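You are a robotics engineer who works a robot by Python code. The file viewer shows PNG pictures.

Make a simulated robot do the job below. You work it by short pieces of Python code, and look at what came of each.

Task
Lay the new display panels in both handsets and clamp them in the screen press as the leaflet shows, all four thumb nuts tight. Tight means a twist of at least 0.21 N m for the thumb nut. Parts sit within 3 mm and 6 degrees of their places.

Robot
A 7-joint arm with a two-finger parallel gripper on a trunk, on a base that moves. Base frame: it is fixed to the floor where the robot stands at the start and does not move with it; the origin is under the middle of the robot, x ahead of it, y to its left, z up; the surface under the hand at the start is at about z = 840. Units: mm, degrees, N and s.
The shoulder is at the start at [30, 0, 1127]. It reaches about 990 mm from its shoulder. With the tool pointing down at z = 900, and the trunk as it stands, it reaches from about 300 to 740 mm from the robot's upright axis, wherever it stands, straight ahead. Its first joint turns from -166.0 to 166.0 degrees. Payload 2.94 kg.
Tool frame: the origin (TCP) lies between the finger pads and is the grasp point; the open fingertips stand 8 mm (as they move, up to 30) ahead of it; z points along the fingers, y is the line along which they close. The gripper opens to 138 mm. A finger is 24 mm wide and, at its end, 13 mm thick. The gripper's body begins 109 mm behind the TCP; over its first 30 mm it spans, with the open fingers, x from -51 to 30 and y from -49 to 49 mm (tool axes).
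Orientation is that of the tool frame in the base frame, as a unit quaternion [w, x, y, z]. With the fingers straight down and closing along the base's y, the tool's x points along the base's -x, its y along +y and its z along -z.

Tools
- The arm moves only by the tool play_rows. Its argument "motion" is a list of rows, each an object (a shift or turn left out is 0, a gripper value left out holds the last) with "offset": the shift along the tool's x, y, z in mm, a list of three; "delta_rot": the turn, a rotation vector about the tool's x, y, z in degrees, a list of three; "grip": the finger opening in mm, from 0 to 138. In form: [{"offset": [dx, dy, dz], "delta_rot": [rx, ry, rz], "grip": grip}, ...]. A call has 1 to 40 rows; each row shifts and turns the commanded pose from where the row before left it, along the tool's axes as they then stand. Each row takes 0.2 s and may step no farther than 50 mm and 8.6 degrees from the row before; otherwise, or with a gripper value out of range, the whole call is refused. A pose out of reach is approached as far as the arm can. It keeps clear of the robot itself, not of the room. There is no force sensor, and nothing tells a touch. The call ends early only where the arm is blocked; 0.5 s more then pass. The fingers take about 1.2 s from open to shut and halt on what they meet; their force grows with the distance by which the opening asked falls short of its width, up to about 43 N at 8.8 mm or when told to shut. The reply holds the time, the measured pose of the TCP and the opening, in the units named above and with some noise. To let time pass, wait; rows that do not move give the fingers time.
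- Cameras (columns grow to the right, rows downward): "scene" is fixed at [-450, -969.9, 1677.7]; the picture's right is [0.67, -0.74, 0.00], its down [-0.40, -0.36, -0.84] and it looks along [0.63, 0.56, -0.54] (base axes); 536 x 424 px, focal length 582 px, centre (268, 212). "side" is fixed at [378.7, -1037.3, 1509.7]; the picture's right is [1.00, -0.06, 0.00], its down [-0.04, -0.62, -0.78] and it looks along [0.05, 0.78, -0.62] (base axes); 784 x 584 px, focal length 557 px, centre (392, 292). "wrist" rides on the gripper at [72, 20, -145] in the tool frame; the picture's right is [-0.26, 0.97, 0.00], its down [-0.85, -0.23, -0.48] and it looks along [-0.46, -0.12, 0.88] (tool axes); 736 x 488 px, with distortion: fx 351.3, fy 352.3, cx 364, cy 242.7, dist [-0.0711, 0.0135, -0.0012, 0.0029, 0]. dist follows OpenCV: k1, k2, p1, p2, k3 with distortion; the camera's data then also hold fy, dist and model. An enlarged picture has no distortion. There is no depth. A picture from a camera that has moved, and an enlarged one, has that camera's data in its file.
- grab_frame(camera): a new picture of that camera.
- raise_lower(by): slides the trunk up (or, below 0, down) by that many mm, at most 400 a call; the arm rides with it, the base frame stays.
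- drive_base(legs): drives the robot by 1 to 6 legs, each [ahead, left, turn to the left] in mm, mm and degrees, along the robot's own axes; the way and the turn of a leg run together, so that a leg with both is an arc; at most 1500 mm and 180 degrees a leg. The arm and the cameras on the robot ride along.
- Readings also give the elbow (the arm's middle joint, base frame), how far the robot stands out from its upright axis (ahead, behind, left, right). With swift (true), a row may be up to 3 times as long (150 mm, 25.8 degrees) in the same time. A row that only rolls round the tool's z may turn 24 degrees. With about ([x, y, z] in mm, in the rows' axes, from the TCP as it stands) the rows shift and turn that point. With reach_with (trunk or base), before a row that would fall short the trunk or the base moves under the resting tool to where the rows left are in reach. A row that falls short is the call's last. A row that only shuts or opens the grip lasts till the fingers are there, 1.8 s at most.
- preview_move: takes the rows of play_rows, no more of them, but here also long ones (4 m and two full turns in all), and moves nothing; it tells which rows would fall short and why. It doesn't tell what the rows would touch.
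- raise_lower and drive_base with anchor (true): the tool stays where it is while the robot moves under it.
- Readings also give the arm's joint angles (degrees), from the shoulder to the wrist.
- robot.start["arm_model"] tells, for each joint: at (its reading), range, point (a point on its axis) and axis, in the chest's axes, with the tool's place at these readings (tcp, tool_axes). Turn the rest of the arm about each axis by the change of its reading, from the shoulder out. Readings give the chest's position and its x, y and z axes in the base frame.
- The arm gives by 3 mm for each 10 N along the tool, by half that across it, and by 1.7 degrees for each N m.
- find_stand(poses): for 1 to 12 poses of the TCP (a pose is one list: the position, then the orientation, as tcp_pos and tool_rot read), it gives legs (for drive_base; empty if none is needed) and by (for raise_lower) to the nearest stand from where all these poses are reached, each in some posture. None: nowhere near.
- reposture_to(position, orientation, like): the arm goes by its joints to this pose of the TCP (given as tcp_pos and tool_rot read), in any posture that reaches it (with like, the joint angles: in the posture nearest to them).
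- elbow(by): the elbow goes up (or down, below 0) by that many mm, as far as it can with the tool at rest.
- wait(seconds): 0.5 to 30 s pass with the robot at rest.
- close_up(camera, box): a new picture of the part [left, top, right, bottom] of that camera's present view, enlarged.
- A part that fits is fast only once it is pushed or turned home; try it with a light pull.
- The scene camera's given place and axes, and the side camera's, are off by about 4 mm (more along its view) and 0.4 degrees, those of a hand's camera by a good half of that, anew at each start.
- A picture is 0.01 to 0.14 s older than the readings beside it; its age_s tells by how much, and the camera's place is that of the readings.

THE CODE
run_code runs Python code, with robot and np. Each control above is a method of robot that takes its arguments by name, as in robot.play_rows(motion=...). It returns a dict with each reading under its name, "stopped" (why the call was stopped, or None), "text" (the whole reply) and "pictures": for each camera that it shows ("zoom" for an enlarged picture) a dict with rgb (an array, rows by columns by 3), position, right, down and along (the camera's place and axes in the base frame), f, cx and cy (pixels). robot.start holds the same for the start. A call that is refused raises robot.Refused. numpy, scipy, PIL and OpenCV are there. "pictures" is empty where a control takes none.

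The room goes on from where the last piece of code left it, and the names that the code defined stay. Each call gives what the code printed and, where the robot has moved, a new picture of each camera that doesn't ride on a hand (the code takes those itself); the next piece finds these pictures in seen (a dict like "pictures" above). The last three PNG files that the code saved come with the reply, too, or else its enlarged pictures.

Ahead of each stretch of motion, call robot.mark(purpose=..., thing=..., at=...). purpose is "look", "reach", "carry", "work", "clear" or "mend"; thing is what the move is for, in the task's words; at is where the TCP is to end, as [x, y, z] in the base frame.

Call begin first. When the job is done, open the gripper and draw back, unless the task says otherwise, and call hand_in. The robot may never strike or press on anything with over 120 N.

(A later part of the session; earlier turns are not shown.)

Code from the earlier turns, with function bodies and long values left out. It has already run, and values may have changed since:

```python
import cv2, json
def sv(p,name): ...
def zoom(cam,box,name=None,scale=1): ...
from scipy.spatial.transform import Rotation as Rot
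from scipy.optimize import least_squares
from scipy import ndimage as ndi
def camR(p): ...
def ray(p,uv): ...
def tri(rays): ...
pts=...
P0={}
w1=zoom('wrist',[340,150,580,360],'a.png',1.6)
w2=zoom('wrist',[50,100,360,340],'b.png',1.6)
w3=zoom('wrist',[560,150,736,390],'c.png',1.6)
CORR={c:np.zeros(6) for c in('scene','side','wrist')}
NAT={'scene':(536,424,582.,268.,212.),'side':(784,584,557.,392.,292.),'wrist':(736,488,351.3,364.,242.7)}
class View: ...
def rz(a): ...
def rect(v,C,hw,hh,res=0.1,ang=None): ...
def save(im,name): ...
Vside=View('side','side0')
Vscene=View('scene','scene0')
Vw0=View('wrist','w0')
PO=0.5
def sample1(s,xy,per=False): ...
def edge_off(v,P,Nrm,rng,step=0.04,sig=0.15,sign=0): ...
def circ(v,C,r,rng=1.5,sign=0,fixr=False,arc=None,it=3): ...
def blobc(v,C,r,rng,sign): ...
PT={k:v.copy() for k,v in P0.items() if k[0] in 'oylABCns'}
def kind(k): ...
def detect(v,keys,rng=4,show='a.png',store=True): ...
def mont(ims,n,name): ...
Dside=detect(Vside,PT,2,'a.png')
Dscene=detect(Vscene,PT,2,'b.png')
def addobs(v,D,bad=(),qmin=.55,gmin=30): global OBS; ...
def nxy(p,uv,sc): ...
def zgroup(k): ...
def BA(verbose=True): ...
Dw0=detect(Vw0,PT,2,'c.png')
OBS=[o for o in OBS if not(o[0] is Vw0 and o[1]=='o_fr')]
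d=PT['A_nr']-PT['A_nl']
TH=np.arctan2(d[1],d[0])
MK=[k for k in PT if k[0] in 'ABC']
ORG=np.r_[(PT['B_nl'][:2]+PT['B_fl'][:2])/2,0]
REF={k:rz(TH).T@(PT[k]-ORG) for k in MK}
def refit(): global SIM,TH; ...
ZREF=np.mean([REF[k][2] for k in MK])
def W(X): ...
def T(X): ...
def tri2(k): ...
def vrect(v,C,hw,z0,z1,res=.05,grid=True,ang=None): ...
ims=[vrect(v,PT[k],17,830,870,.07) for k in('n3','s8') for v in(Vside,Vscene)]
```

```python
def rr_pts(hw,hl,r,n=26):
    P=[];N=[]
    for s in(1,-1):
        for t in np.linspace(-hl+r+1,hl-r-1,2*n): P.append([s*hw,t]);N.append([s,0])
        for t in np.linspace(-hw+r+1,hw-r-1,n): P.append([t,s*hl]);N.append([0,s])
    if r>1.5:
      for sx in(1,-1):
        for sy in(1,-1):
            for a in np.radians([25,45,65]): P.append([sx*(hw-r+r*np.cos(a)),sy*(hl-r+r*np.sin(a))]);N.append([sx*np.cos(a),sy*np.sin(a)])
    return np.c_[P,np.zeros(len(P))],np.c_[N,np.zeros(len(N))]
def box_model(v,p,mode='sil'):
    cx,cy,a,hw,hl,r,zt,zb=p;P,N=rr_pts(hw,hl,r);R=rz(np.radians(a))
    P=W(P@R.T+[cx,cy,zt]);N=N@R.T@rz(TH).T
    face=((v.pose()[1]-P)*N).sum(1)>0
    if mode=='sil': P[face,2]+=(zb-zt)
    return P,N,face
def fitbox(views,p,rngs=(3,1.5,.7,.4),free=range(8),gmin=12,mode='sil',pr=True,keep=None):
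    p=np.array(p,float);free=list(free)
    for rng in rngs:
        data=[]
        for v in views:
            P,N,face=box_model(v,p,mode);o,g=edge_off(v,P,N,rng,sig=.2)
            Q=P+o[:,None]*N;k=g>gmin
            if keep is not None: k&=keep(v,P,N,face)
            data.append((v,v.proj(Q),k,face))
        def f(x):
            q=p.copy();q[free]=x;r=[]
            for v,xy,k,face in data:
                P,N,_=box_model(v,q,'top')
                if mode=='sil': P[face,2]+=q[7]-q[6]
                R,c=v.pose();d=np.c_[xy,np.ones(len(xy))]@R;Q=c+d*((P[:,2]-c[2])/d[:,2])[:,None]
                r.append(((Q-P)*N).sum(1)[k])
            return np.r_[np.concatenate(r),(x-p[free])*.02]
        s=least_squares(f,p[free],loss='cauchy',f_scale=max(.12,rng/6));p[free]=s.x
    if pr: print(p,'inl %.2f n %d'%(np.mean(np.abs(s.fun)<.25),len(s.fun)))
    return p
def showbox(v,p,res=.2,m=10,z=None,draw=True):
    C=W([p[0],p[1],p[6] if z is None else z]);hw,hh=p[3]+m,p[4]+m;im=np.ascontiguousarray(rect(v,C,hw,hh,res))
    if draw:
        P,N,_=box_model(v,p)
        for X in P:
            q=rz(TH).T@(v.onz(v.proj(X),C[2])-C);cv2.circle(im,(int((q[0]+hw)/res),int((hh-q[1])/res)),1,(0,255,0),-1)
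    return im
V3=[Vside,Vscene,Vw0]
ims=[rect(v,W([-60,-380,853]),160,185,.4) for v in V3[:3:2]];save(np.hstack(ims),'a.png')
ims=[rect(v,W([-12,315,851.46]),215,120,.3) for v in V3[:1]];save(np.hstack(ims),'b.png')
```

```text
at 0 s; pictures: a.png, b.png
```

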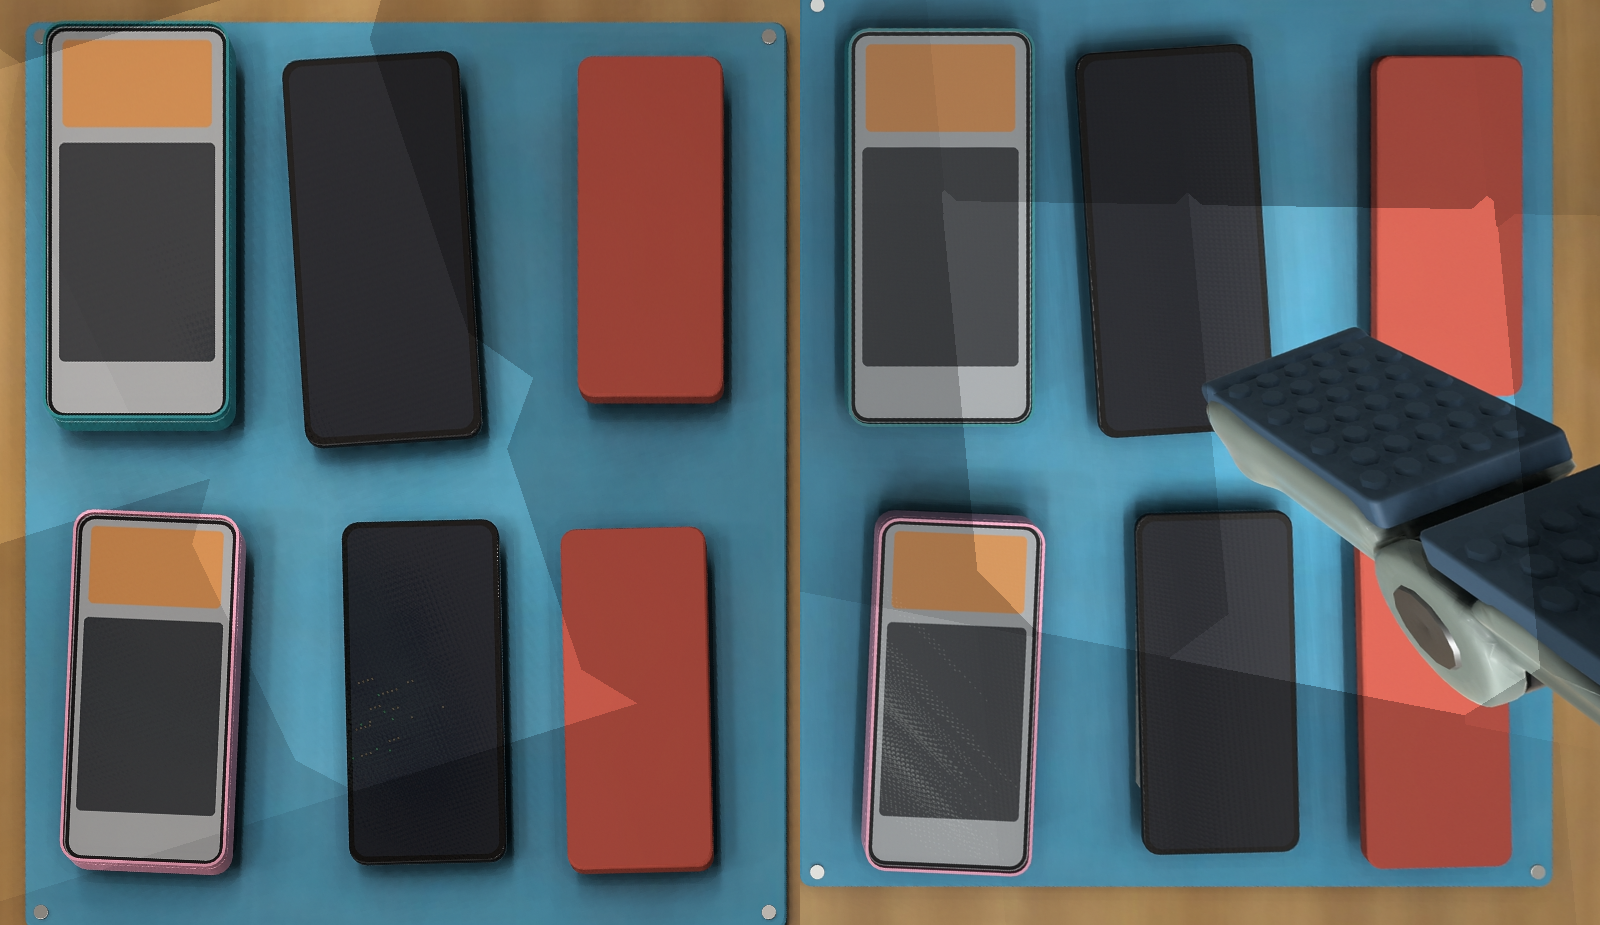

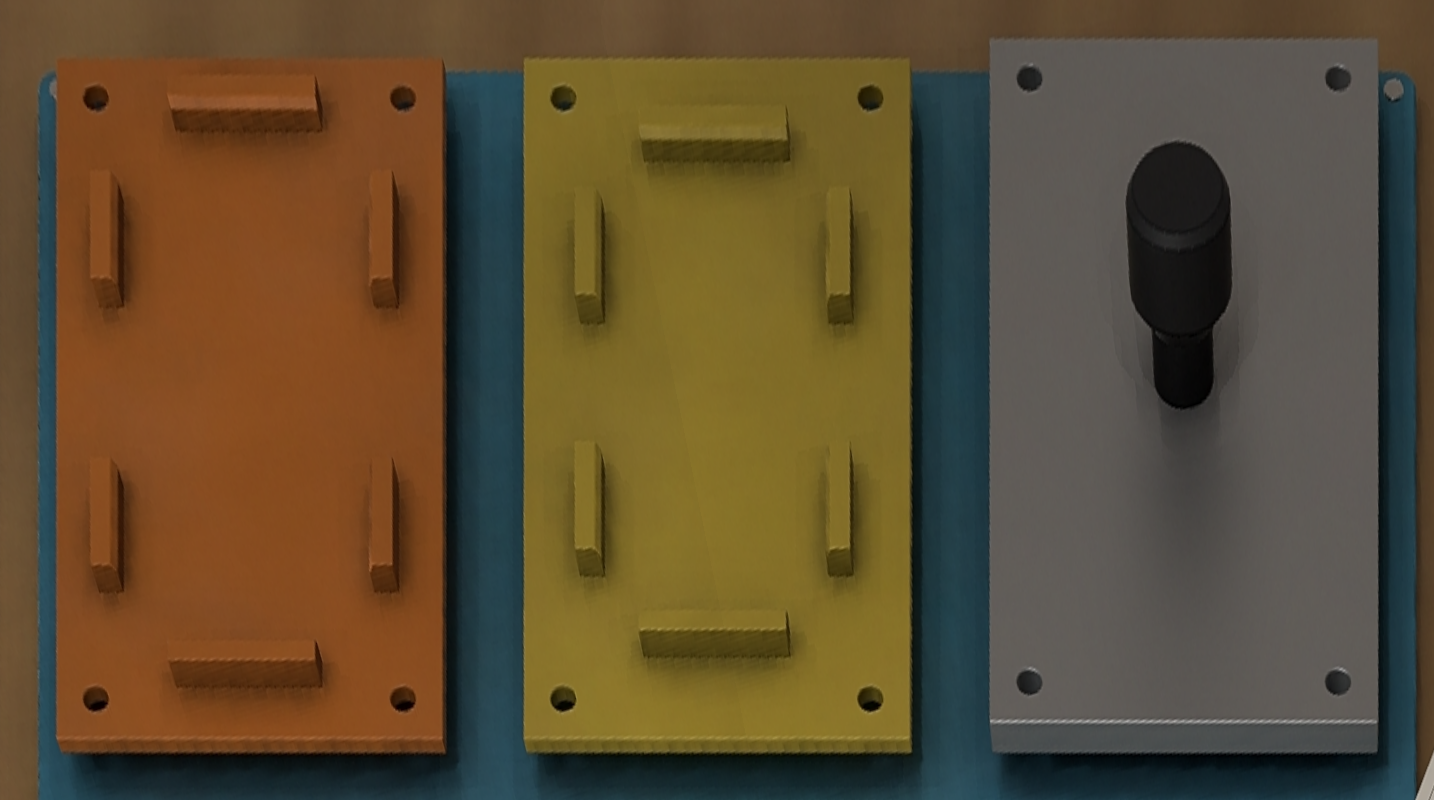

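```python
def px2T(x,y): return -220+x*.4,-195-y*.4
B={}
B['teal']=fitbox(V3,[*px2T(141,225),0,37.5,79.5,8,855,848])
B['pink']=fitbox(V3,[*px2T(152,690),-2.3,34,72,8,855,848])
B['panA']=fitbox(V3,[*px2T(380,245),3.5,35,77,5,851,848.5])
B['panB']=fitbox(V3,[*px2T(424,688),1.2,31,68.5,5,851,848.5])
B['padA']=fitbox(V3,[*px2T(650,227),0,29,68,5,853,848.5])
B['padB']=fitbox(V3,[*px2T(636,698),1.2,29,68,5,853,848.5])
B['or']=fitbox(V3[:2],[-152.1,315.4,0,58,102,.5,851.5,848.5],rngs=(1.5,.7,.4),free=[0,1,2,3,4,6,7])
B['ye']=fitbox(V3[:2],[-11.9,315.4,0,58,102,.5,851.5,848.5],rngs=(1.5,.7,.4),free=[0,1,2,3,4,6,7])
B['lid']=fitbox(V3[:2],[128.3,315.4,0,58,102,.5,854.4,848.5],rngs=(1.5,.7,.4),free=[0,1,2,3,4,6,7])
B['base']=fitbox(V3,[-122,0,0,70,114,2,853,838],rngs=(6,3,1.5,.7,.4),free=[0,1,2,3,4,6,7])
def hst(ims):
    h=max(i.shape[0] for i in ims);return np.hstack([np.pad(i,((0,h-i.shape[0]),(0,0),(0,0))) for i in ims])
save(hst([showbox(v,B[k],.2,6) for k in('teal','panA') for v in(Vside,Vscene)]),'a.png')
save(hst([showbox(v,B[k],.2,6) for k in('pink','panB') for v in(Vside,Vscene)]),'b.png')
save(hst([showbox(v,B[k],.25,20) for k in('base',) for v in(Vside,Vscene)]),'c.png')
```

```text
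Traceback (most recent call last):
  File "code13", line 4, in <module>
    B['teal']=fitbox(V3,[*px2T(141,225),0,37.5,79.5,8,855,848])
              ~~~~~~^^^^^^^^^^^^^^^^^^^^^^^^^^^^^^^^^^^^^^^^^^^
  File "code12", line 35, in fitbox
    s=least_squares(f,p[free],loss='cauchy',f_scale=max(.12,rng/6));p[free]=s.x
  File "code12", line 31, in f
    if mode=='sil': P[face,2]+=q[7]-q[6]
                    ~^^^^^^^^
IndexError: boolean index did not match indexed array along axis 0; size of axis is 156 but size of corresponding boolean axis is 168
at 0 s; pictures: none, as the robot has not moved
```

```python
def rr_pts(hw,hl,r,n=26):
    P=[];N=[];r=abs(r)
    for s in(1,-1):
        for t in np.linspace(-hl+r+1,hl-r-1,2*n): P.append([s*hw,t]);N.append([s,0])
        for t in np.linspace(-hw+r+1,hw-r-1,n): P.append([t,s*hl]);N.append([0,s])
    for sx in(1,-1):
        for sy in(1,-1):
            for a in np.radians([25,45,65]): P.append([sx*(hw-r+r*np.cos(a)),sy*(hl-r+r*np.sin(a))]);N.append([sx*np.cos(a),sy*np.sin(a)])
    return np.c_[P,np.zeros(len(P))],np.c_[N,np.zeros(len(N))]
B={}
def fb(p,views=V3,**k):
    p=fitbox(views,p,rngs=(3,1.5),free=[0,1,2,3,4],pr=False);p=fitbox(views,p,rngs=(1.5,.7),free=[0,1,2,3,4,6,7],pr=False);return fitbox(views,p,rngs=(.6,.4),**k)
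B['teal']=fb([*px2T(141,222),0,37.5,79.5,8,855,848])
B['pink']=fb([*px2T(152,688),-2.3,34,72,8,855,848])
B['panA']=fb([*px2T(380,243),3.5,35,77,5,851,848.5])
B['panB']=fb([*px2T(424,686),1.2,31,68.5,5,851,848.5])
B['padA']=fb([*px2T(650,227),0,29,68,5,853,848.5])
B['padB']=fb([*px2T(636,698),1.2,29,68,5,853,848.5])
B['or']=fitbox(V3[:2],[-152.1,315.4,0,58,102,.5,851.5,848.5],rngs=(1.5,.7,.4),free=[0,1,2,3,4,6,7])
B['ye']=fitbox(V3[:2],[-11.9,315.4,0,58,102,.5,851.5,848.5],rngs=(1.5,.7,.4),free=[0,1,2,3,4,6,7])
B['lid']=fitbox(V3[:2],[128.3,315.4,0,58,102,.5,854.4,848.5],rngs=(1.5,.7,.4),free=[0,1,2,3,4,6,7])
B['base']=fitbox(V3,[-122,0,0,70,114,2,853,838],rngs=(6,3,1.5,.7,.4),free=[0,1,2,3,4,6,7])
def hst(ims):
    h=max(i.shape[0] for i in ims);return np.hstack([np.pad(i,((0,h-i.shape[0]),(0,0),(0,0))) for i in ims])
save(hst([showbox(v,B[k],.2,6) for k in('teal','panA') for v in(Vside,Vscene)]),'a.png')
save(hst([showbox(v,B[k],.2,6) for k in('pink','panB') for v in(Vside,Vscene)]),'b.png')
save(hst([showbox(v,B[k],.25,20) for k in('base',) for v in(Vside,Vscene)]),'c.png')
```

```text
[-164.09 -287.32   -0.02   33.91   79.32    7.41  854.69  851.73] inl 0.70 n 481
[-158.85 -471.86   -2.48   32.87   70.05    8.    854.16  848.94] inl 0.85 n 512
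[ -68.2  -292.05    3.68   35.49   77.55    6.77  850.39  849.13] inl 0.97 n 498
[ -51.3  -469.93    1.36   31.55   68.57    6.82  850.29  849.13] inl 0.96 n 512
[  39.92 -285.6     0.     28.77   67.8     5.77  853.28  849.32] inl 0.93 n 484
[  34.58 -474.15    1.29   29.05   68.14    6.21  852.74  849.48] inl 0.92 n 473
[-152.13  315.57   -0.02   58.02  102.03    0.5   851.37  848.81] inl 0.92 n 323
[-11.97 315.42   0.    57.84 101.64   0.5  851.67 848.64] inl 0.82 n 319
[128.35 315.63  -0.01  58.06 102.32   0.5  854.2  848.9 ] inl 0.92 n 316
[-122.17    0.39   -0.02   67.88  115.49    2.    850.75  838.43] inl 0.88 n 480
at 0 s; pictures: a.png, b.png, c.png
```

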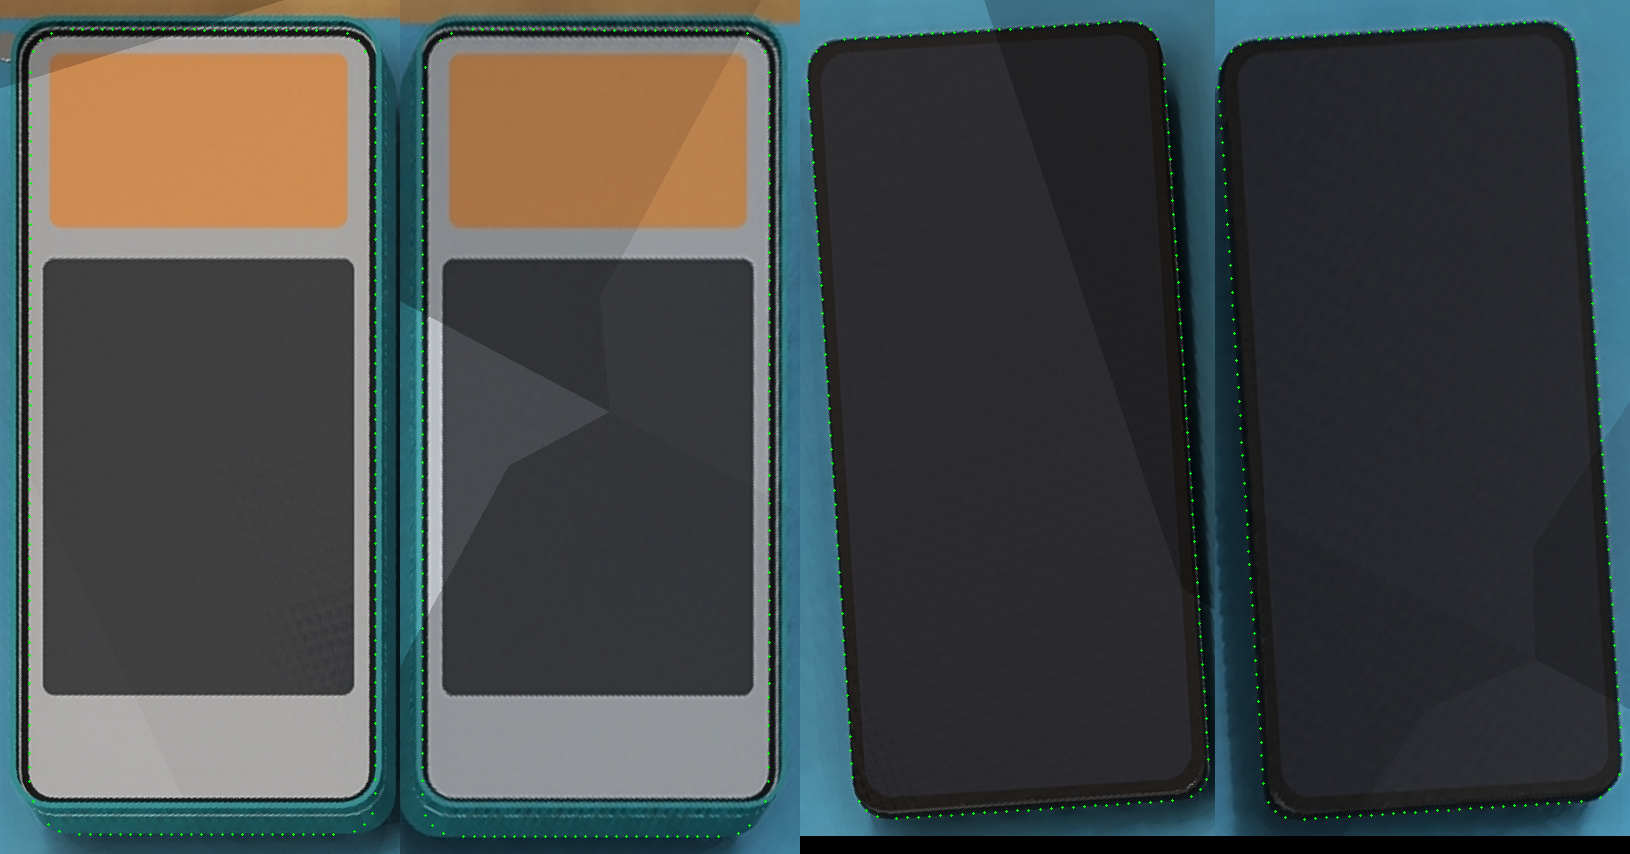

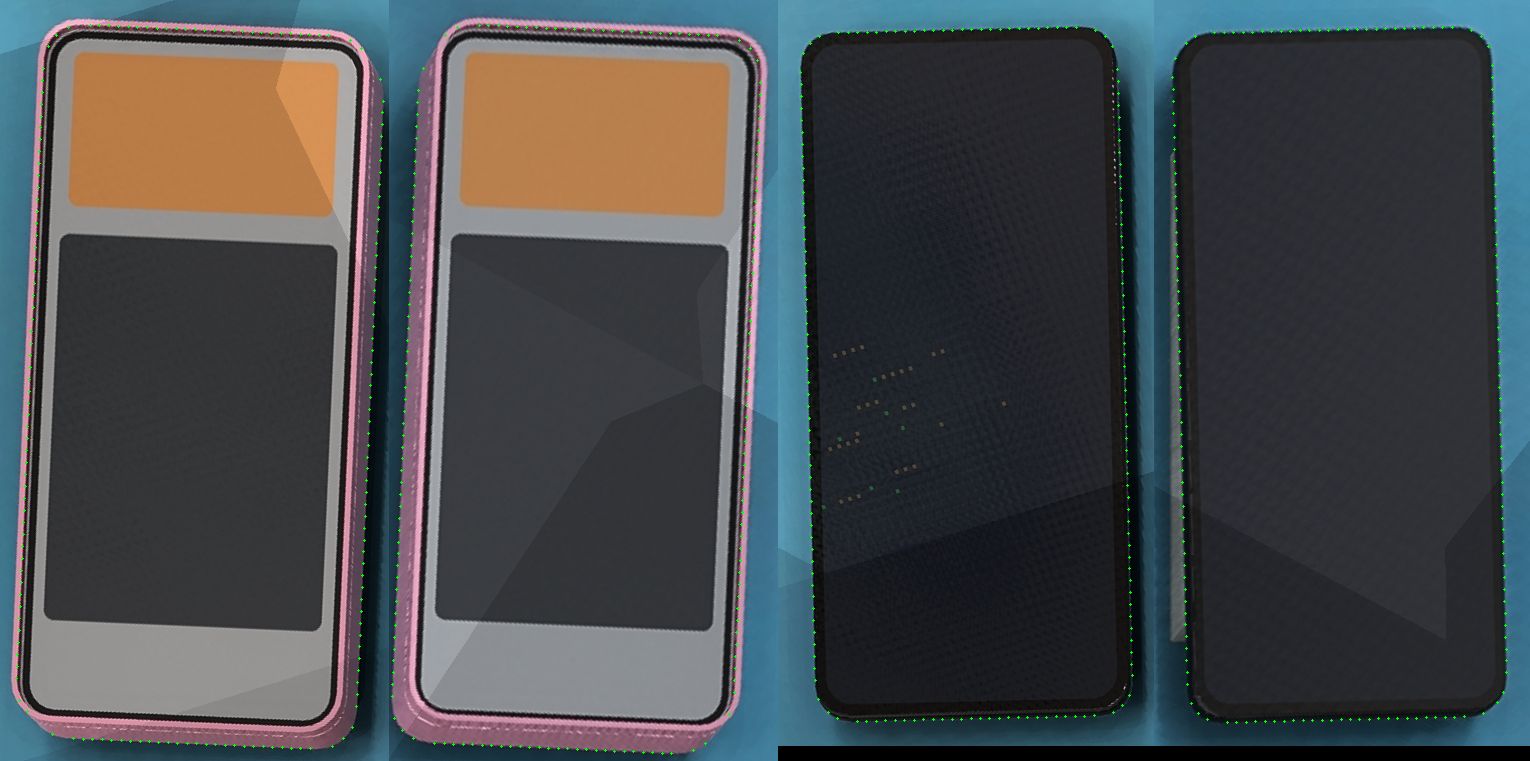

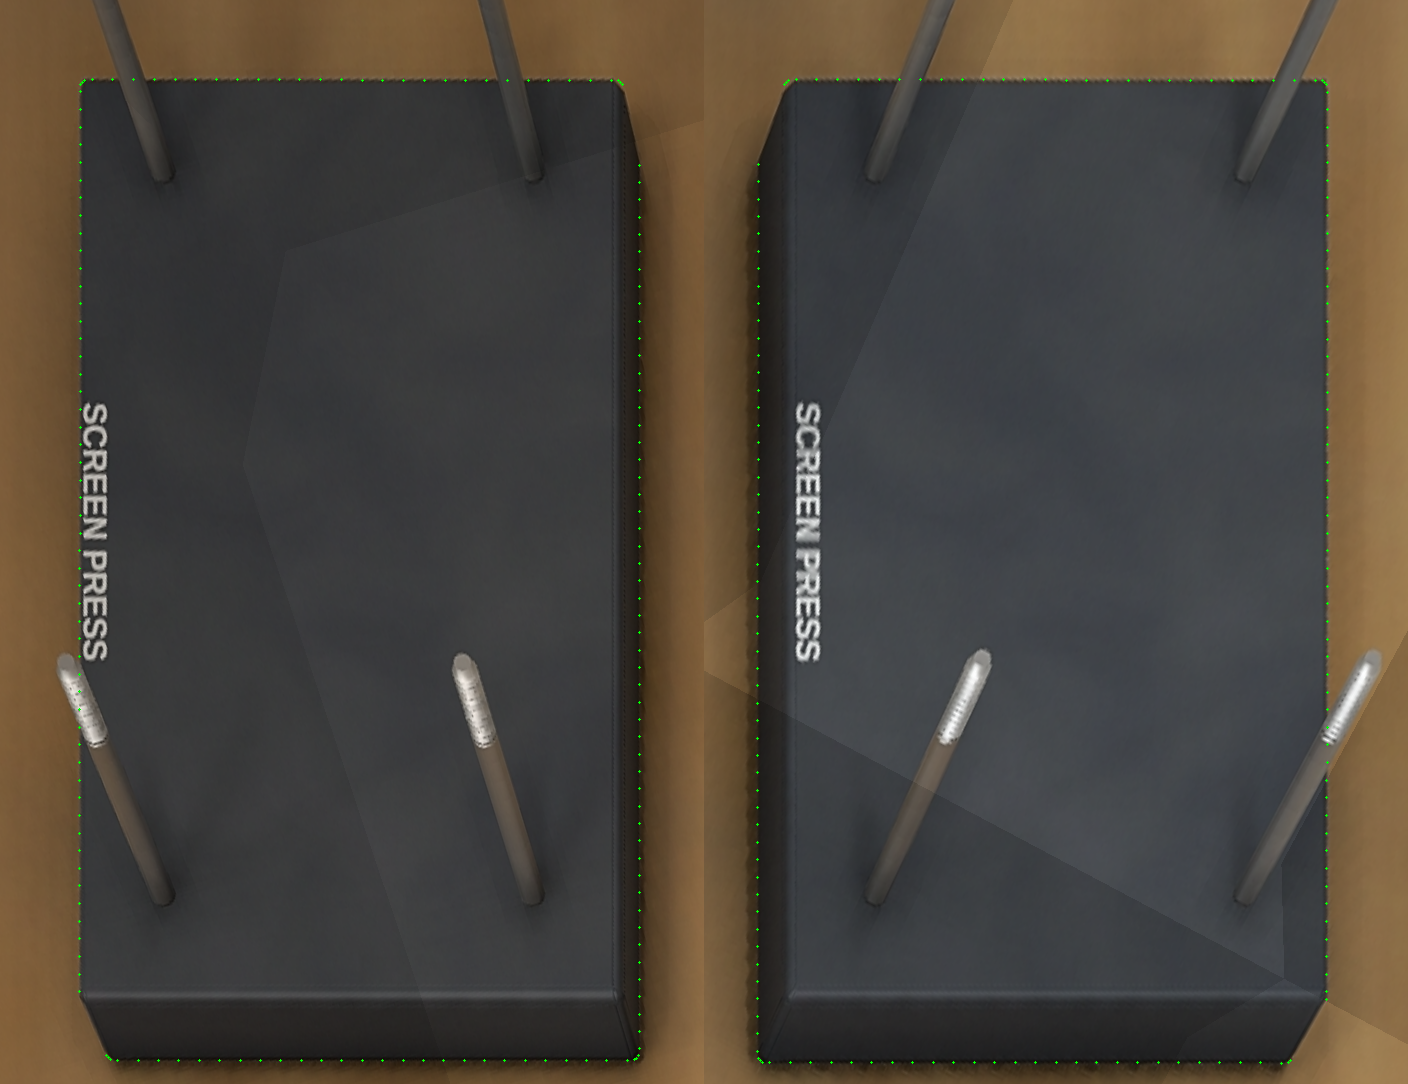

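```python
B['tealbat']=fitbox(V3,[-164.3,-296.8,0,31.2,43.6,1.5,854.7,854.7],rngs=(1.5,.7,.4),free=[0,1,2,3,4,6],mode='top')
B['pinkbat']=fitbox(V3,[-159,-482,-2.48,27.8,38.6,1.5,854.2,854.2],rngs=(2,1.5,.7,.4),free=[0,1,2,3,4,6],mode='top')
B['tealin']=fitbox(V3,[-164.3,-287.3,0,34,76,6,854.7,854.7],rngs=(.9,.7,.4),free=[0,1,2,3,4,5,6],mode='top')
B['pinkin']=fitbox(V3,[-158.8,-471.9,-2.48,30,67,6,854.2,854.2],rngs=(.9,.7,.4),free=[0,1,2,3,4,5,6],mode='top')
tcp0=np.array(robot.start['tcp_pos'])
F=[tcp0+[x,y,z] for x in(-20,20) for y in(-95,95) for z in(-15,110)]
Vside.cover(F);Vscene.cover(F)
Vw0.coverbox([90,230,260,460],4);Vw0.coverbox([500,160,720,400],4)
def prect(v,C,e1,e2,hw,hh,res=.1,grid=5):
    a=np.arange(-hw,hw,res)+res/2;b=-(np.arange(-hh,hh,res)+res/2);A,Bb=np.meshgrid(a,b)
    im=np.ascontiguousarray(np.clip(v.at(np.asarray(C,float)+A[...,None]*np.array(e1)+Bb[...,None]*np.array(e2)),0,255).astype(np.uint8))
    if grid:
        for i in range(-int(hw//grid),int(hw//grid)+1):
            for j in range(-int(hh//grid),int(hh//grid)+1):
                cv2.circle(im,(int((i*grid+hw)/res),int((hh-j*grid)/res)),3 if i==0 and j==0 else 1,(255,0,0) if (i==0 or j==0) else (0,255,0),-1)
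    return im
save(np.vstack([prect(v,tcp0+[-12,0,40],[0,-1,0],[0,0,1],105,60,.17) for v in(Vscene,Vw0)]),'a.png')
zoom('side',[240,100,320,200],'b.png',1.5)
save(hst([prect(v,W([-164.3+sx*36,-287.3+sy*78,855]),rz(TH)[:,0],rz(TH)[:,1],8,8,.04,2) for v in V3 for sx,sy in[(-1,-1)]]),'c.png')
```

```text
[-164.35 -297.33   -0.01   31.13   43.66    1.5   854.59  854.7 ] inl 0.93 n 510
[-159.38 -482.61   -2.49   27.79   38.63    1.5   854.6   854.2 ] inl 0.99 n 510
[-164.26 -287.09   -0.01   34.1    74.46    5.3   854.61  854.7 ] inl 1.00 n 499
[-158.84 -472.01   -2.48   30.1    67.14    5.38  854.62  854.2 ] inl 1.00 n 511
at 0 s; pictures: a.png, b.png, c.png
```

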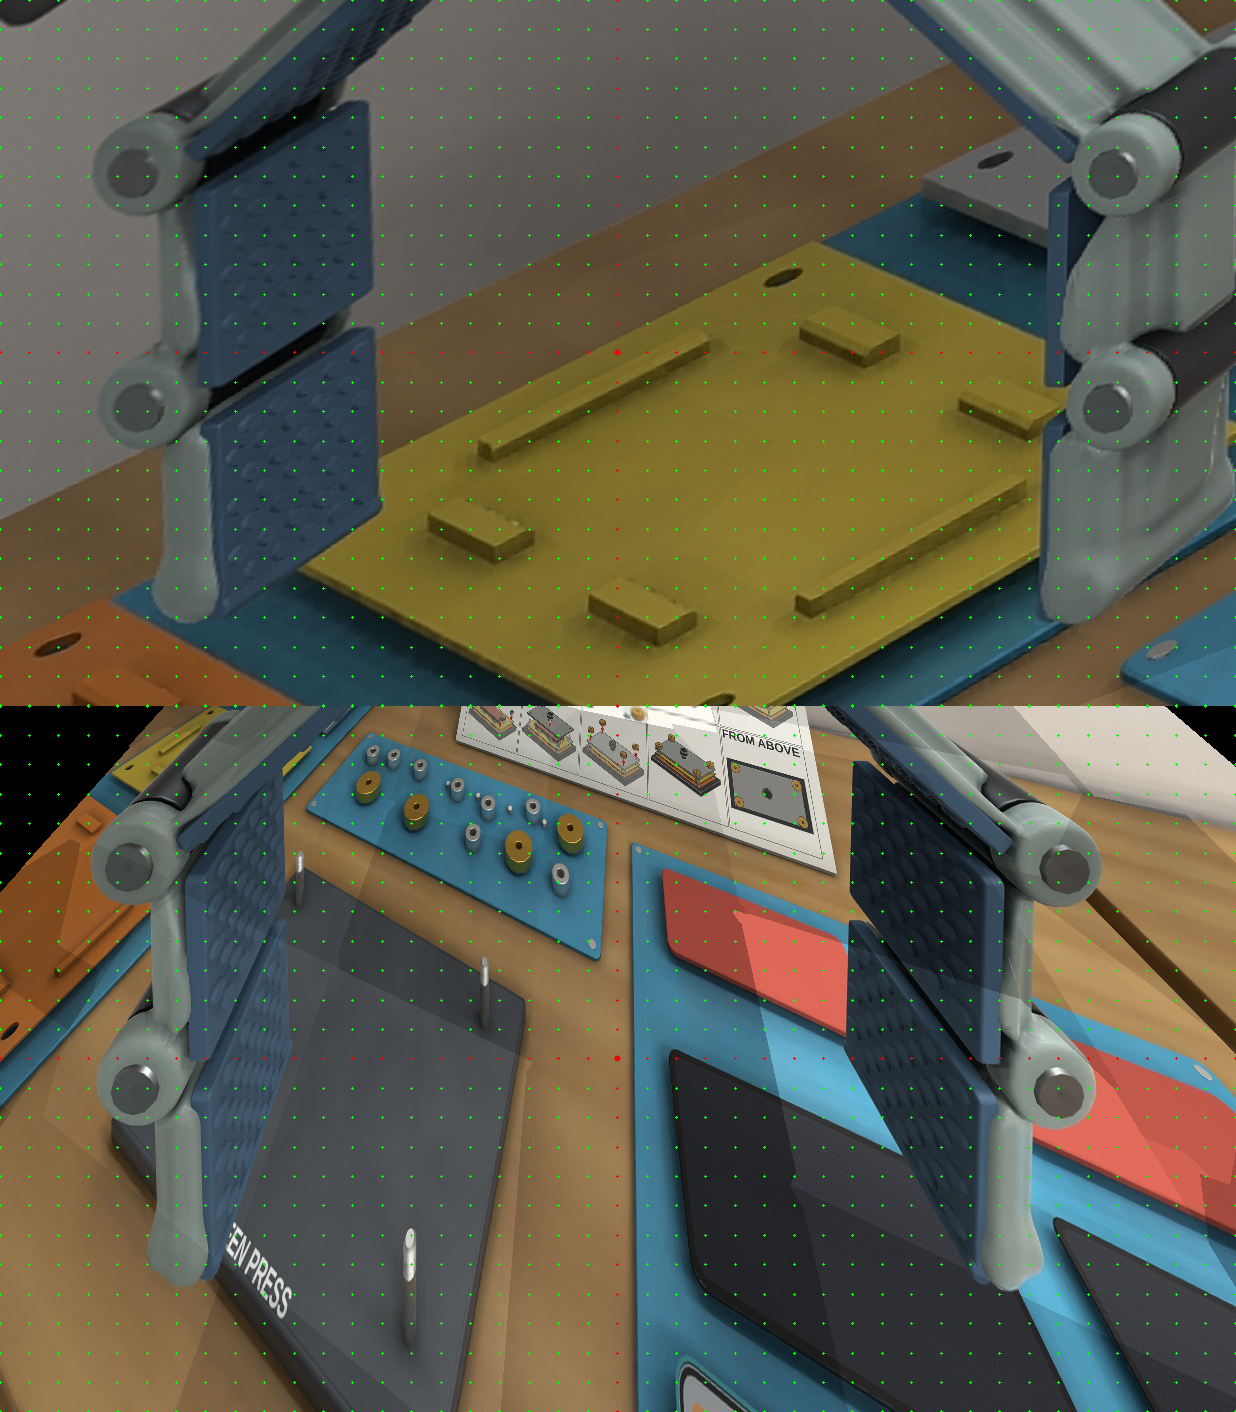

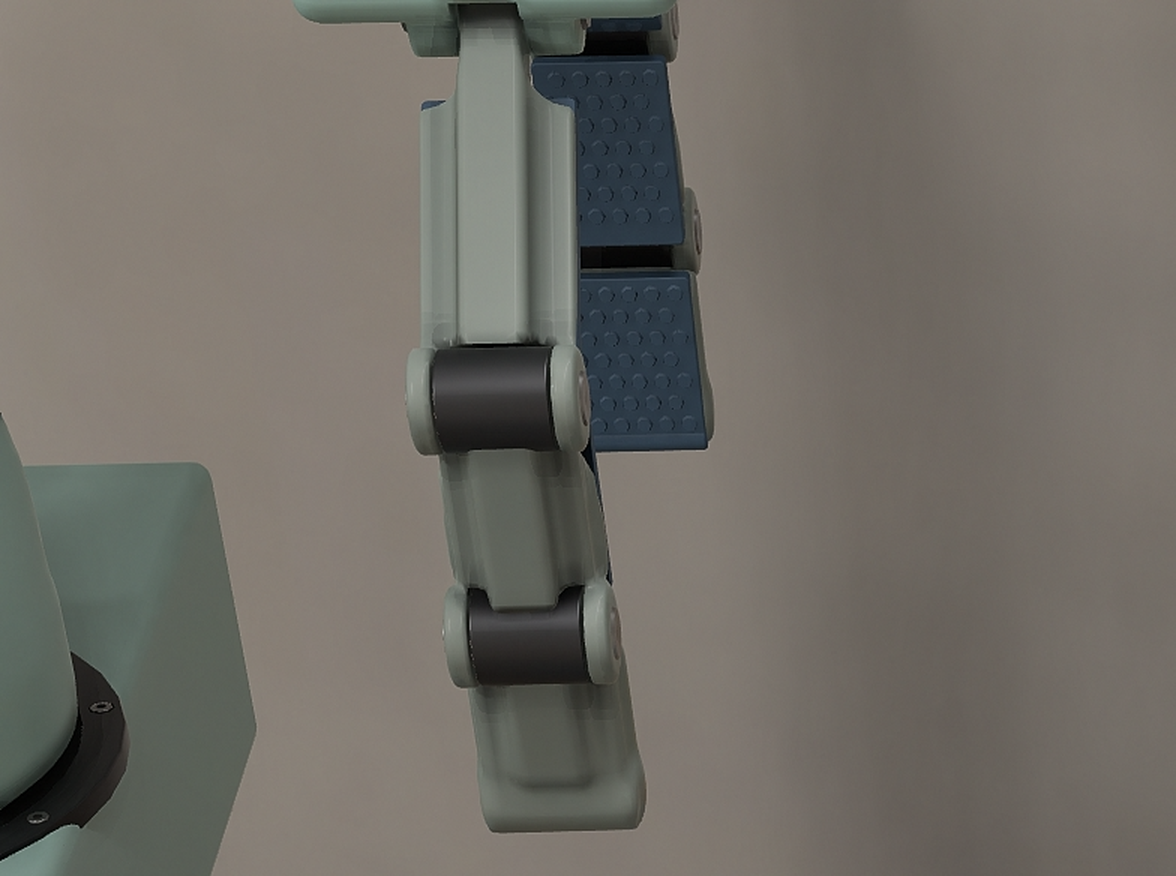

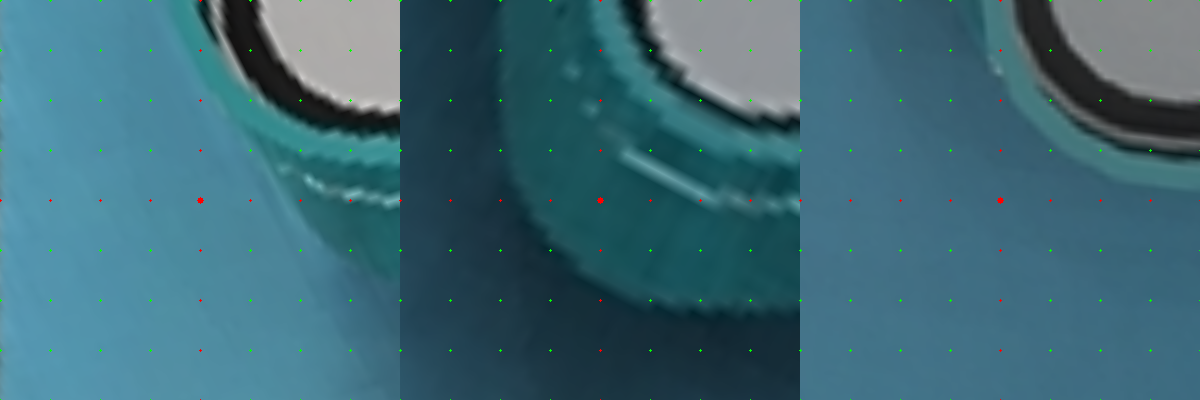

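```python
B['tealin']=fitbox(V3,[-164.3,-285.5,0,34.1,76.05,5.4,854.6,854.7],rngs=(.7,.4),free=[0,1,2,3,4,5,6],mode='top')
print(robot.start['pictures'].keys())
def q2R(q): return Rot.from_quat([q[1],q[2],q[3],q[0]]).as_matrix()
for i in range(2):
    r=robot.wait(seconds=0.5);print(r['text'])
    print(repr(r['tcp_pos']),repr(r['tool_rot']))
    p=robot.grab_frame(camera='wrist')['pictures']['wrist'];Rt=q2R(r['tool_rot'])
    print(p['position'],Rt.T@(p['position']-np.array(r['tcp_pos'])),np.round(camR(p)@Rt,4).tolist())
```

```text
[-164.26 -285.4    -0.02   34.1    76.17    5.4   854.61  854.7 ] inl 1.00 n 511
dict_keys(['scene', 'wrist', 'side'])
t: 0.5
tcp_pos: [256.0, -233.7, 1132.4]
tool_rot: [0.0, 0.001, 1.0, 0.0]
grip_width: 138.3
joint angles: [16.3, -9.3, -26.4, 117.3, -4.3, 71.1, -41.0]
elbow: [-1.5, -7.6, 1486.4]
trunk travel left (down, up): [-347.0, 107.0]
robot x, y, heading: [-2.3, -1.9, -0.1]
stands out: [307.0, 283.0, 283.0, 326.0]
chest position: [-0.1, -1.2, 1126.1]
chest axes: [[1.0, 0.0, 0.0], [0.0, 1.0, 0.0], [0.0, 0.0, 1.0]]
[256.0, -233.7, 1132.4] [0.0, 0.001, 1.0, 0.0]
[ 185.2 -212.8 1280. ] [  70.84   20.76 -147.6 ] [[-0.2602, 0.9655, 0.0009], [-0.8487, -0.2283, -0.4771], [-0.4605, -0.1249, 0.8788]]
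t: 1.0
tcp_pos: [256.1, -233.7, 1132.4]
tool_rot: [0.0, 0.001, 1.0, 0.0]
grip_width: 138.3
joint angles: [16.3, -9.3, -26.4, 117.3, -4.3, 71.0, -41.0]
elbow: [-1.5, -7.6, 1486.4]
trunk travel left (down, up): [-347.0, 107.0]
robot x, y, heading: [-2.3, -1.9, -0.1]
stands out: [307.0, 283.0, 283.0, 326.0]
chest position: [-0.1, -1.2, 1126.1]
chest axes: [[1.0, 0.0, 0.0], [0.0, 1.0, 0.0], [0.0, 0.0, 1.0]]
[256.1, -233.7, 1132.4] [0.0, 0.001, 1.0, 0.0]
[ 185.2 -212.7 1280. ] [  70.94   20.86 -147.6 ] [[-0.26, 0.9656, 0.0009], [-0.8487, -0.228, -0.4771], [-0.4605, -0.1248, 0.8788]]
at 1 s; pictures: scene, side
```

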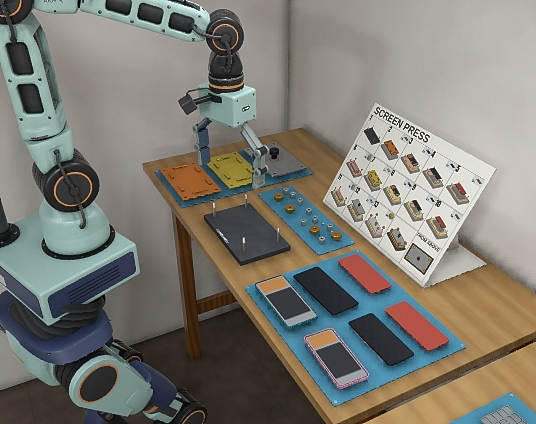

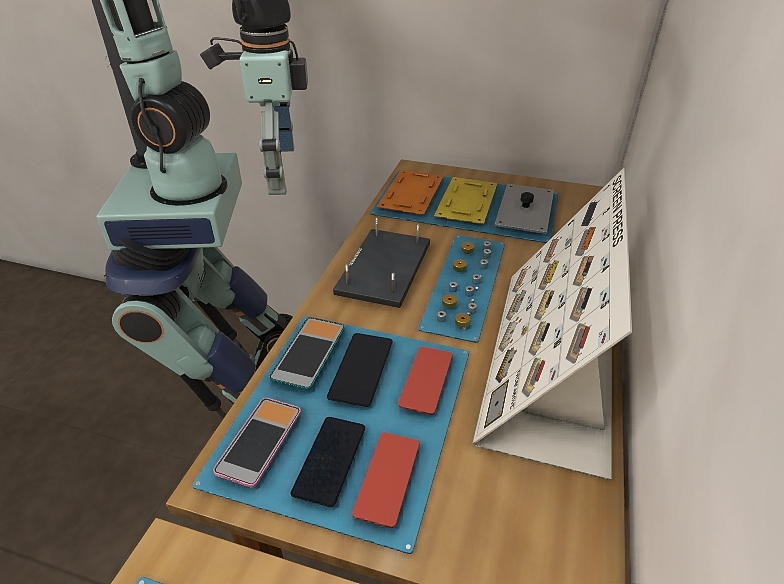

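```python
def Rtool(a=0.):
    """tool down; a = yaw (deg) from the pose with tool x along -v"""
    R=rz(TH+np.radians(a));return np.c_[-R[:,1],-R[:,0],[0,0,-1]]
def R2q(R): q=Rot.from_matrix(R).as_quat();return [q[3],q[0],q[1],q[2]]
locs={'or':[-152,315,866],'lid':[128,315,900],'lidup':[128,315,960],'ye':[-12,315,866],'padB':[34.6,-474,875],'padBup':[34.6,-474,930],'pink':[-159,-472,875],'post_nl':[-168,-90,900],'post_fl':[-168,90,900],'s1':[68,129,872]}
for k,x in locs.items(): print(k,W(x),np.hypot(*W(x)[:2]))
r=robot.find_stand(poses=[[*map(float,W(x)),*map(float,R2q(Rtool()))] for x in locs.values()]);print(r['text'])
Rc=q2R(r0['tool_rot']) if 'r0' in globals() else q2R(robot.start['tool_rot']);pc=np.array([256.0,-233.7,1132.4])
def onerow(p0,R0,p1,R1,g=None):
    d={'offset':[float(x) for x in R0.T@(p1-p0)],'delta_rot':[float(x) for x in np.degrees(Rot.from_matrix(R0.T@R1).as_rotvec())]}
    if g is not None: d['grip']=float(g)
    return d
for k in('lid','padB','post_nl'):
    print(k,robot.preview_move(motion=[onerow(pc,Rc,W(locs[k]),Rtool())])['text'])
for sh in(40,50,60,70):
    print(sh,robot.preview_move(motion=[onerow(pc,Rc,W(locs['lidup'])-sh*rz(TH)[:,0],Rtool())])['text'])
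    print(sh,robot.preview_move(motion=[onerow(pc,Rc,W(locs['post_nl'])-sh*rz(TH)[:,0],Rtool(-90))])['text'])
```

```text
or [508.56 200.42 866.  ] 546.6232513062231
lid [770.37 101.15 900.  ] 776.9839503004903
lidup [770.37 101.15 960.  ] 776.9839503004903
ye [639.46 150.79 866.  ] 657.001155970498
padB [ 403.33 -603.49  875.  ] 725.8613327200597
padBup [ 403.33 -603.49  930.  ] 725.8613327200597
pink [ 223.01 -532.99  875.  ] 577.7624118379105
post_nl [ 350.02 -172.61  900.  ] 390.2645454929976
post_fl [413.83  -4.3  900.  ] 413.8532947160319
s1 [648.33 -51.5  872.  ] 650.3709882429829
legs: [[225.0, -75.0, 0.0]]
by: -200.0
lid would fall short: row 1 (row 1: the arm is stretched; short by 44.0 mm and 4.0 degrees; no clear posture reaches the last pose from here; it does with the base 100.0 mm ahead and 0.0 to the left; it does with the tool turned by [-11.0, -28.0, 0.0] degrees about the base axes; with reach_with the robot looks for a place from which the rows are in reach)
padB every row is in reach
post_nl every row is in reach
40 would fall short: row 1 (row 1: the arm is stretched; short by 8.0 mm and 1.0 degrees; the last pose is in reach with the trunk moved by 50.0 mm; with reach_with the robot looks for a place from which the rows are in reach)
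40 every row is in reach
50 every row is in reach
50 every row is in reach
60 every row is in reach
60 every row is in reach
70 every row is in reach
70 every row is in reach
at 1 s; pictures: scene, side
```

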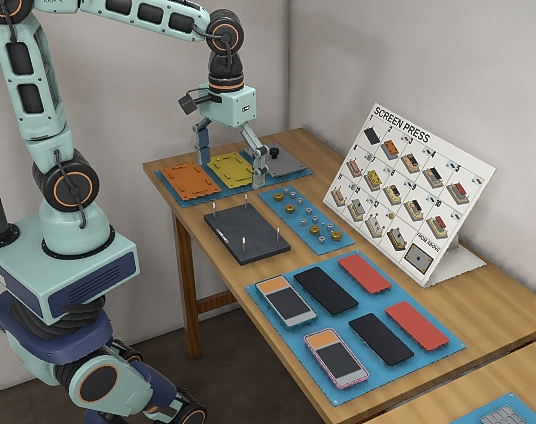

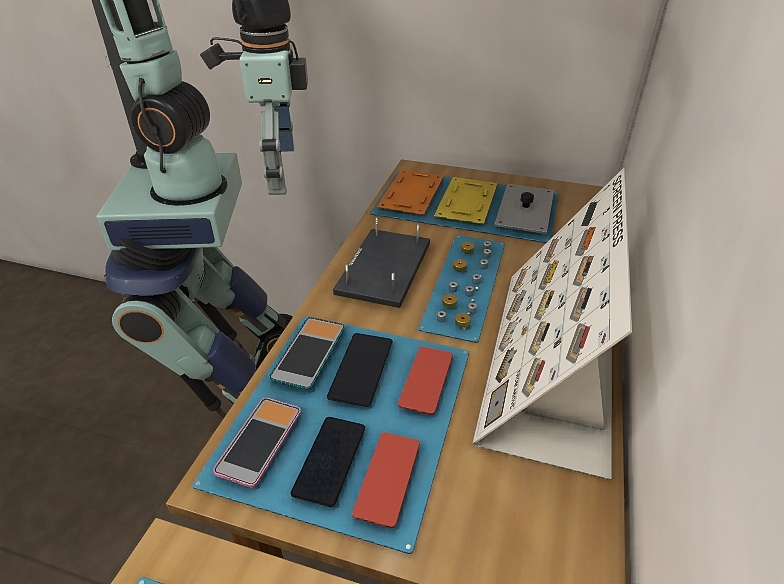

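```python
from scipy.spatial.transform import Slerp
ST={}
def upd(r,quiet=False):
    ST['r']=r;ST['p']=np.array(r['tcp_pos'],float);ST['R']=q2R(r['tool_rot']);ST['g']=r['grip_width']
    if not quiet:
        e=ST['R'].T@CMD['R'] if 'R' in CMD else np.eye(3)
        print('t',r['t'],'T',T(ST['p']),'err',rz(TH).T@(ST['p']-CMD.get('p',ST['p'])),'rot err',np.degrees(rz(TH).T@Rot.from_matrix(ST['R']@CMD.get('R',ST['R']).T).as_rotvec()),'g',r['grip_width'],'q',r['joint angles'],'chest',r['chest position'],'stop',r['stopped'])
    return r
CMD={}
def mark(purpose,thing,X): robot.mark(purpose=purpose,thing=thing,at=[float(x) for x in X])
def plan(wps,vmax=42,acc=14,wmax=7.5,rad=35,vend=None,g=None):
    """wps: [(pos,R or None,grip or None)...] from the commanded pose; rounded corners, smooth speed"""
    P=[CMD['p']];Rs=[CMD['R']];G=[CMD['g']]
    for w in wps:
        P.append(np.array(w[0],float));Rs.append(Rs[-1] if len(w)<2 or w[1] is None else w[1]);G.append(G[-1] if len(w)<3 or w[2] is None else w[2])
    P=np.array(P);n=len(P)
    L=[max(np.linalg.norm(P[i+1]-P[i]),np.degrees(Rot.from_matrix(Rs[i].T@Rs[i+1]).magnitude())*vmax/wmax,1e-3) for i in range(n-1)]
    S=np.r_[0,np.cumsum(L)];sl=Slerp(S,Rot.from_matrix(Rs))
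    lin=lambda s:np.array([np.interp(s,S,P[:,k]) for k in range(3)])
    def pos(s):
        for i in range(1,n-1):
            r_=min(rad,L[i-1]*.5,L[i]*.5)
            if abs(s-S[i])<r_:
                t=(s-S[i]+r_)/(2*r_);return (1-t)**2*lin(S[i]-r_)+2*t*(1-t)*P[i]+t*t*lin(S[i]+r_)
        return lin(s)
    tot=S[-1];vp=min(vmax,np.sqrt(acc*tot));ta=vp/acc;Tt=tot/vp+ta;N=max(1,int(np.ceil(Tt)))
    def sof(t): return .5*acc*t*t if t<ta else (tot-.5*acc*(Tt-t)**2 if t>Tt-ta else vp*(t-ta/2))
    out=[]
    for k in range(1,N+1):
        s=min(tot,sof(Tt*k/N)) if k<N else tot
        out.append((pos(s),sl(s).as_matrix(),float(np.interp(s,S,G))))
    return out
def rows_of(path):
    p,R,g0=CMD['p'],CMD['R'],CMD['g'];rows=[];gl=g0
    for i,(p1,R1,g) in enumerate(path):
        gg=None
        if g is not None and abs(g-gl)>1e-6:
            # never ask for changes under 3 mm on the way
            gend=path[-1][2];nxt=path[i+1][2] if i+1<len(path) else g
            fin=g
            for q in path[i+1:]:
                if abs(q[2]-fin)<1e-9: break
                fin=q[2]
            if abs(g-fin)<1e-9 or (abs(g-gl)>=3.2 and abs(fin-g)>=3.2): gg=g;gl=g
        rows.append(onerow(p,R,p1,R1,gg));p,R=p1,R1
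    return rows
def run(path,quiet=False,**k):
    for i in range(0,len(path),40):
        part=path[i:i+40];r=robot.play_rows(motion=rows_of(part),**k)
        CMD['p'],CMD['R'],CMD['g']=part[-1];upd(r,quiet)
        if r['stopped']: print('STOPPED',r['text']);raise RuntimeError('stopped')
    return r
def go(wps,quiet=False,**k): return run(plan(wps,**k),quiet)
mark('reach','orange tray',W([-152.1,315.4,915]))
r=upd(robot.drive_base(legs=[[70,0,0]]));print(r['text'])
```

```text
t 3.1 T [-167.26 -154.63 1132.9 ] err [0. 0. 0.] rot err [0. 0. 0.] g 138.3 q [3.7, -10.7, -37.1, 117.4, -6.8, 71.2, -38.2] chest [69.4, 0.5, 1128.2] stop None
t: 3.1
tcp_pos: [327.8, -233.3, 1132.9]
tool_rot: [0.0, 0.001, 1.0, 0.0]
grip_width: 138.3
joint angles: [3.7, -10.7, -37.1, 117.4, -6.8, 71.2, -38.2]
elbow: [60.7, -19.6, 1487.3]
trunk travel left (down, up): [-347.0, 106.0]
robot x, y, heading: [72.3, 1.8, -0.1]
stands out: [307.0, 283.0, 283.0, 326.0]
chest position: [69.4, 0.5, 1128.2]
chest axes: [[1.0, 0.0, -0.0003], [0.0, 1.0, 0.0], [0.0003, 0.0, 1.0]]
at 3 s; pictures: scene, side
```

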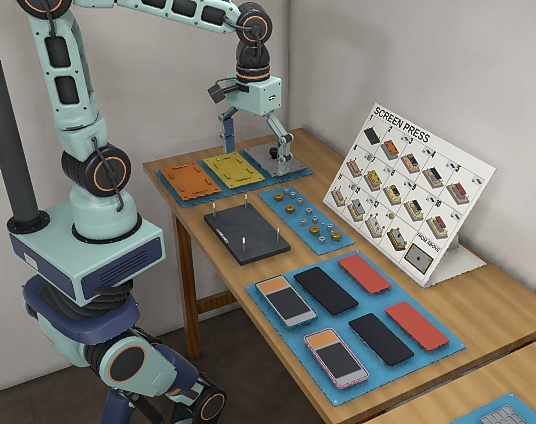

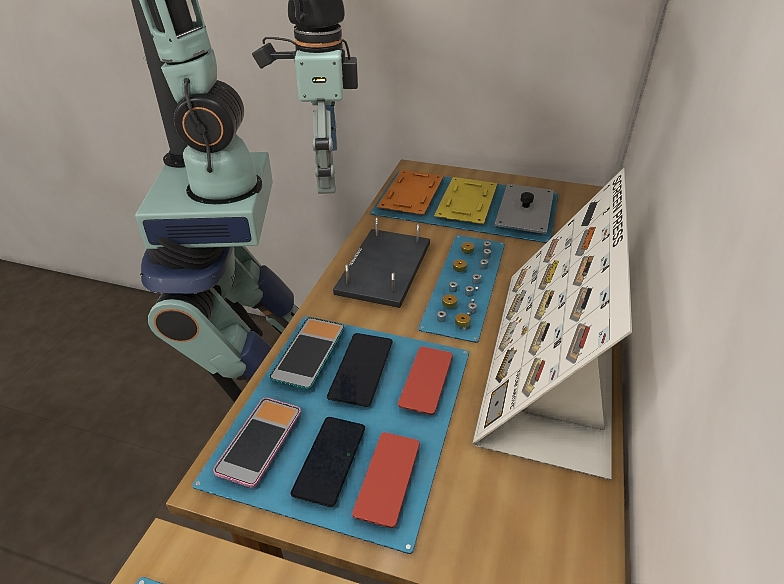

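```python
def cover_pts(v,X,mag=5,pad=12):
    Wd,H=NAT[v.cam][:2];X=np.array(X,float);R,c=v.pose();X=X[((X-c)@R[2])>20];xy=v.proj(X);uv=v.pix(xy)
    uv=uv[(np.abs(xy).max(1)<1.3)&(uv[:,0]>2)&(uv[:,0]<Wd-2)&(uv[:,1]>2)&(uv[:,1]<H-2)];tw,th=Wd/mag,H/mag
    while len(uv):
        best=None
        for a in uv:
            for b in uv:
                lo=np.array([a[0]-pad,b[1]-pad]);k=((uv>=lo+pad-1e-6)&(uv<=lo+[tw-pad,th-pad])).all(1)
                if best is None or k.sum()>best.sum(): best=k
        c=(uv[best].min(0)+uv[best].max(0))/2;c=np.clip(c,[tw/2,th/2],[Wd-tw/2,H-th/2])
        v.add([max(0,round(c[0]-tw/2)),max(0,round(c[1]-th/2)),min(Wd,round(c[0]+tw/2)),min(H,round(c[1]+th/2))]);uv=uv[~best]
LIVE=list(PT.keys())
def wview(name,keys=None,mag=4):
    v=View('wrist',name);v.tp,v.tR,v.g=ST['p'].copy(),ST['R'].copy(),ST['g']
    cover_pts(v,[PT[k] for k in (keys or LIVE)],mag);return v
Vw1=wview('w1');D=detect(Vw1,LIVE,3,'a.png');addobs(Vw1,D)
CMD.update(p=ST['p'].copy(),R=ST['R'].copy(),g=138.)
go([(W([-152.1,230,1000]),Rtool(),None),(W([-152.1,315.4,905]),None,127)],rad=70)
Vw2=wview('w2');D=detect(Vw2,LIVE,4,'b.png');sv(Vw2.full,'c.png')
```

```text
t 6.8 T [-155.7   314.44  906.  ] err [-3.6  -0.96  1.  ] rot err [-0.13 -0.19  0.31] g 127.0 q [-30.6, 28.7, -4.8, 111.9, 3.3, 39.5, -45.8] chest [69.5, 0.5, 1128.0] stop None
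at 7 s; pictures: scene, side, a.png, b.png, c.png
```

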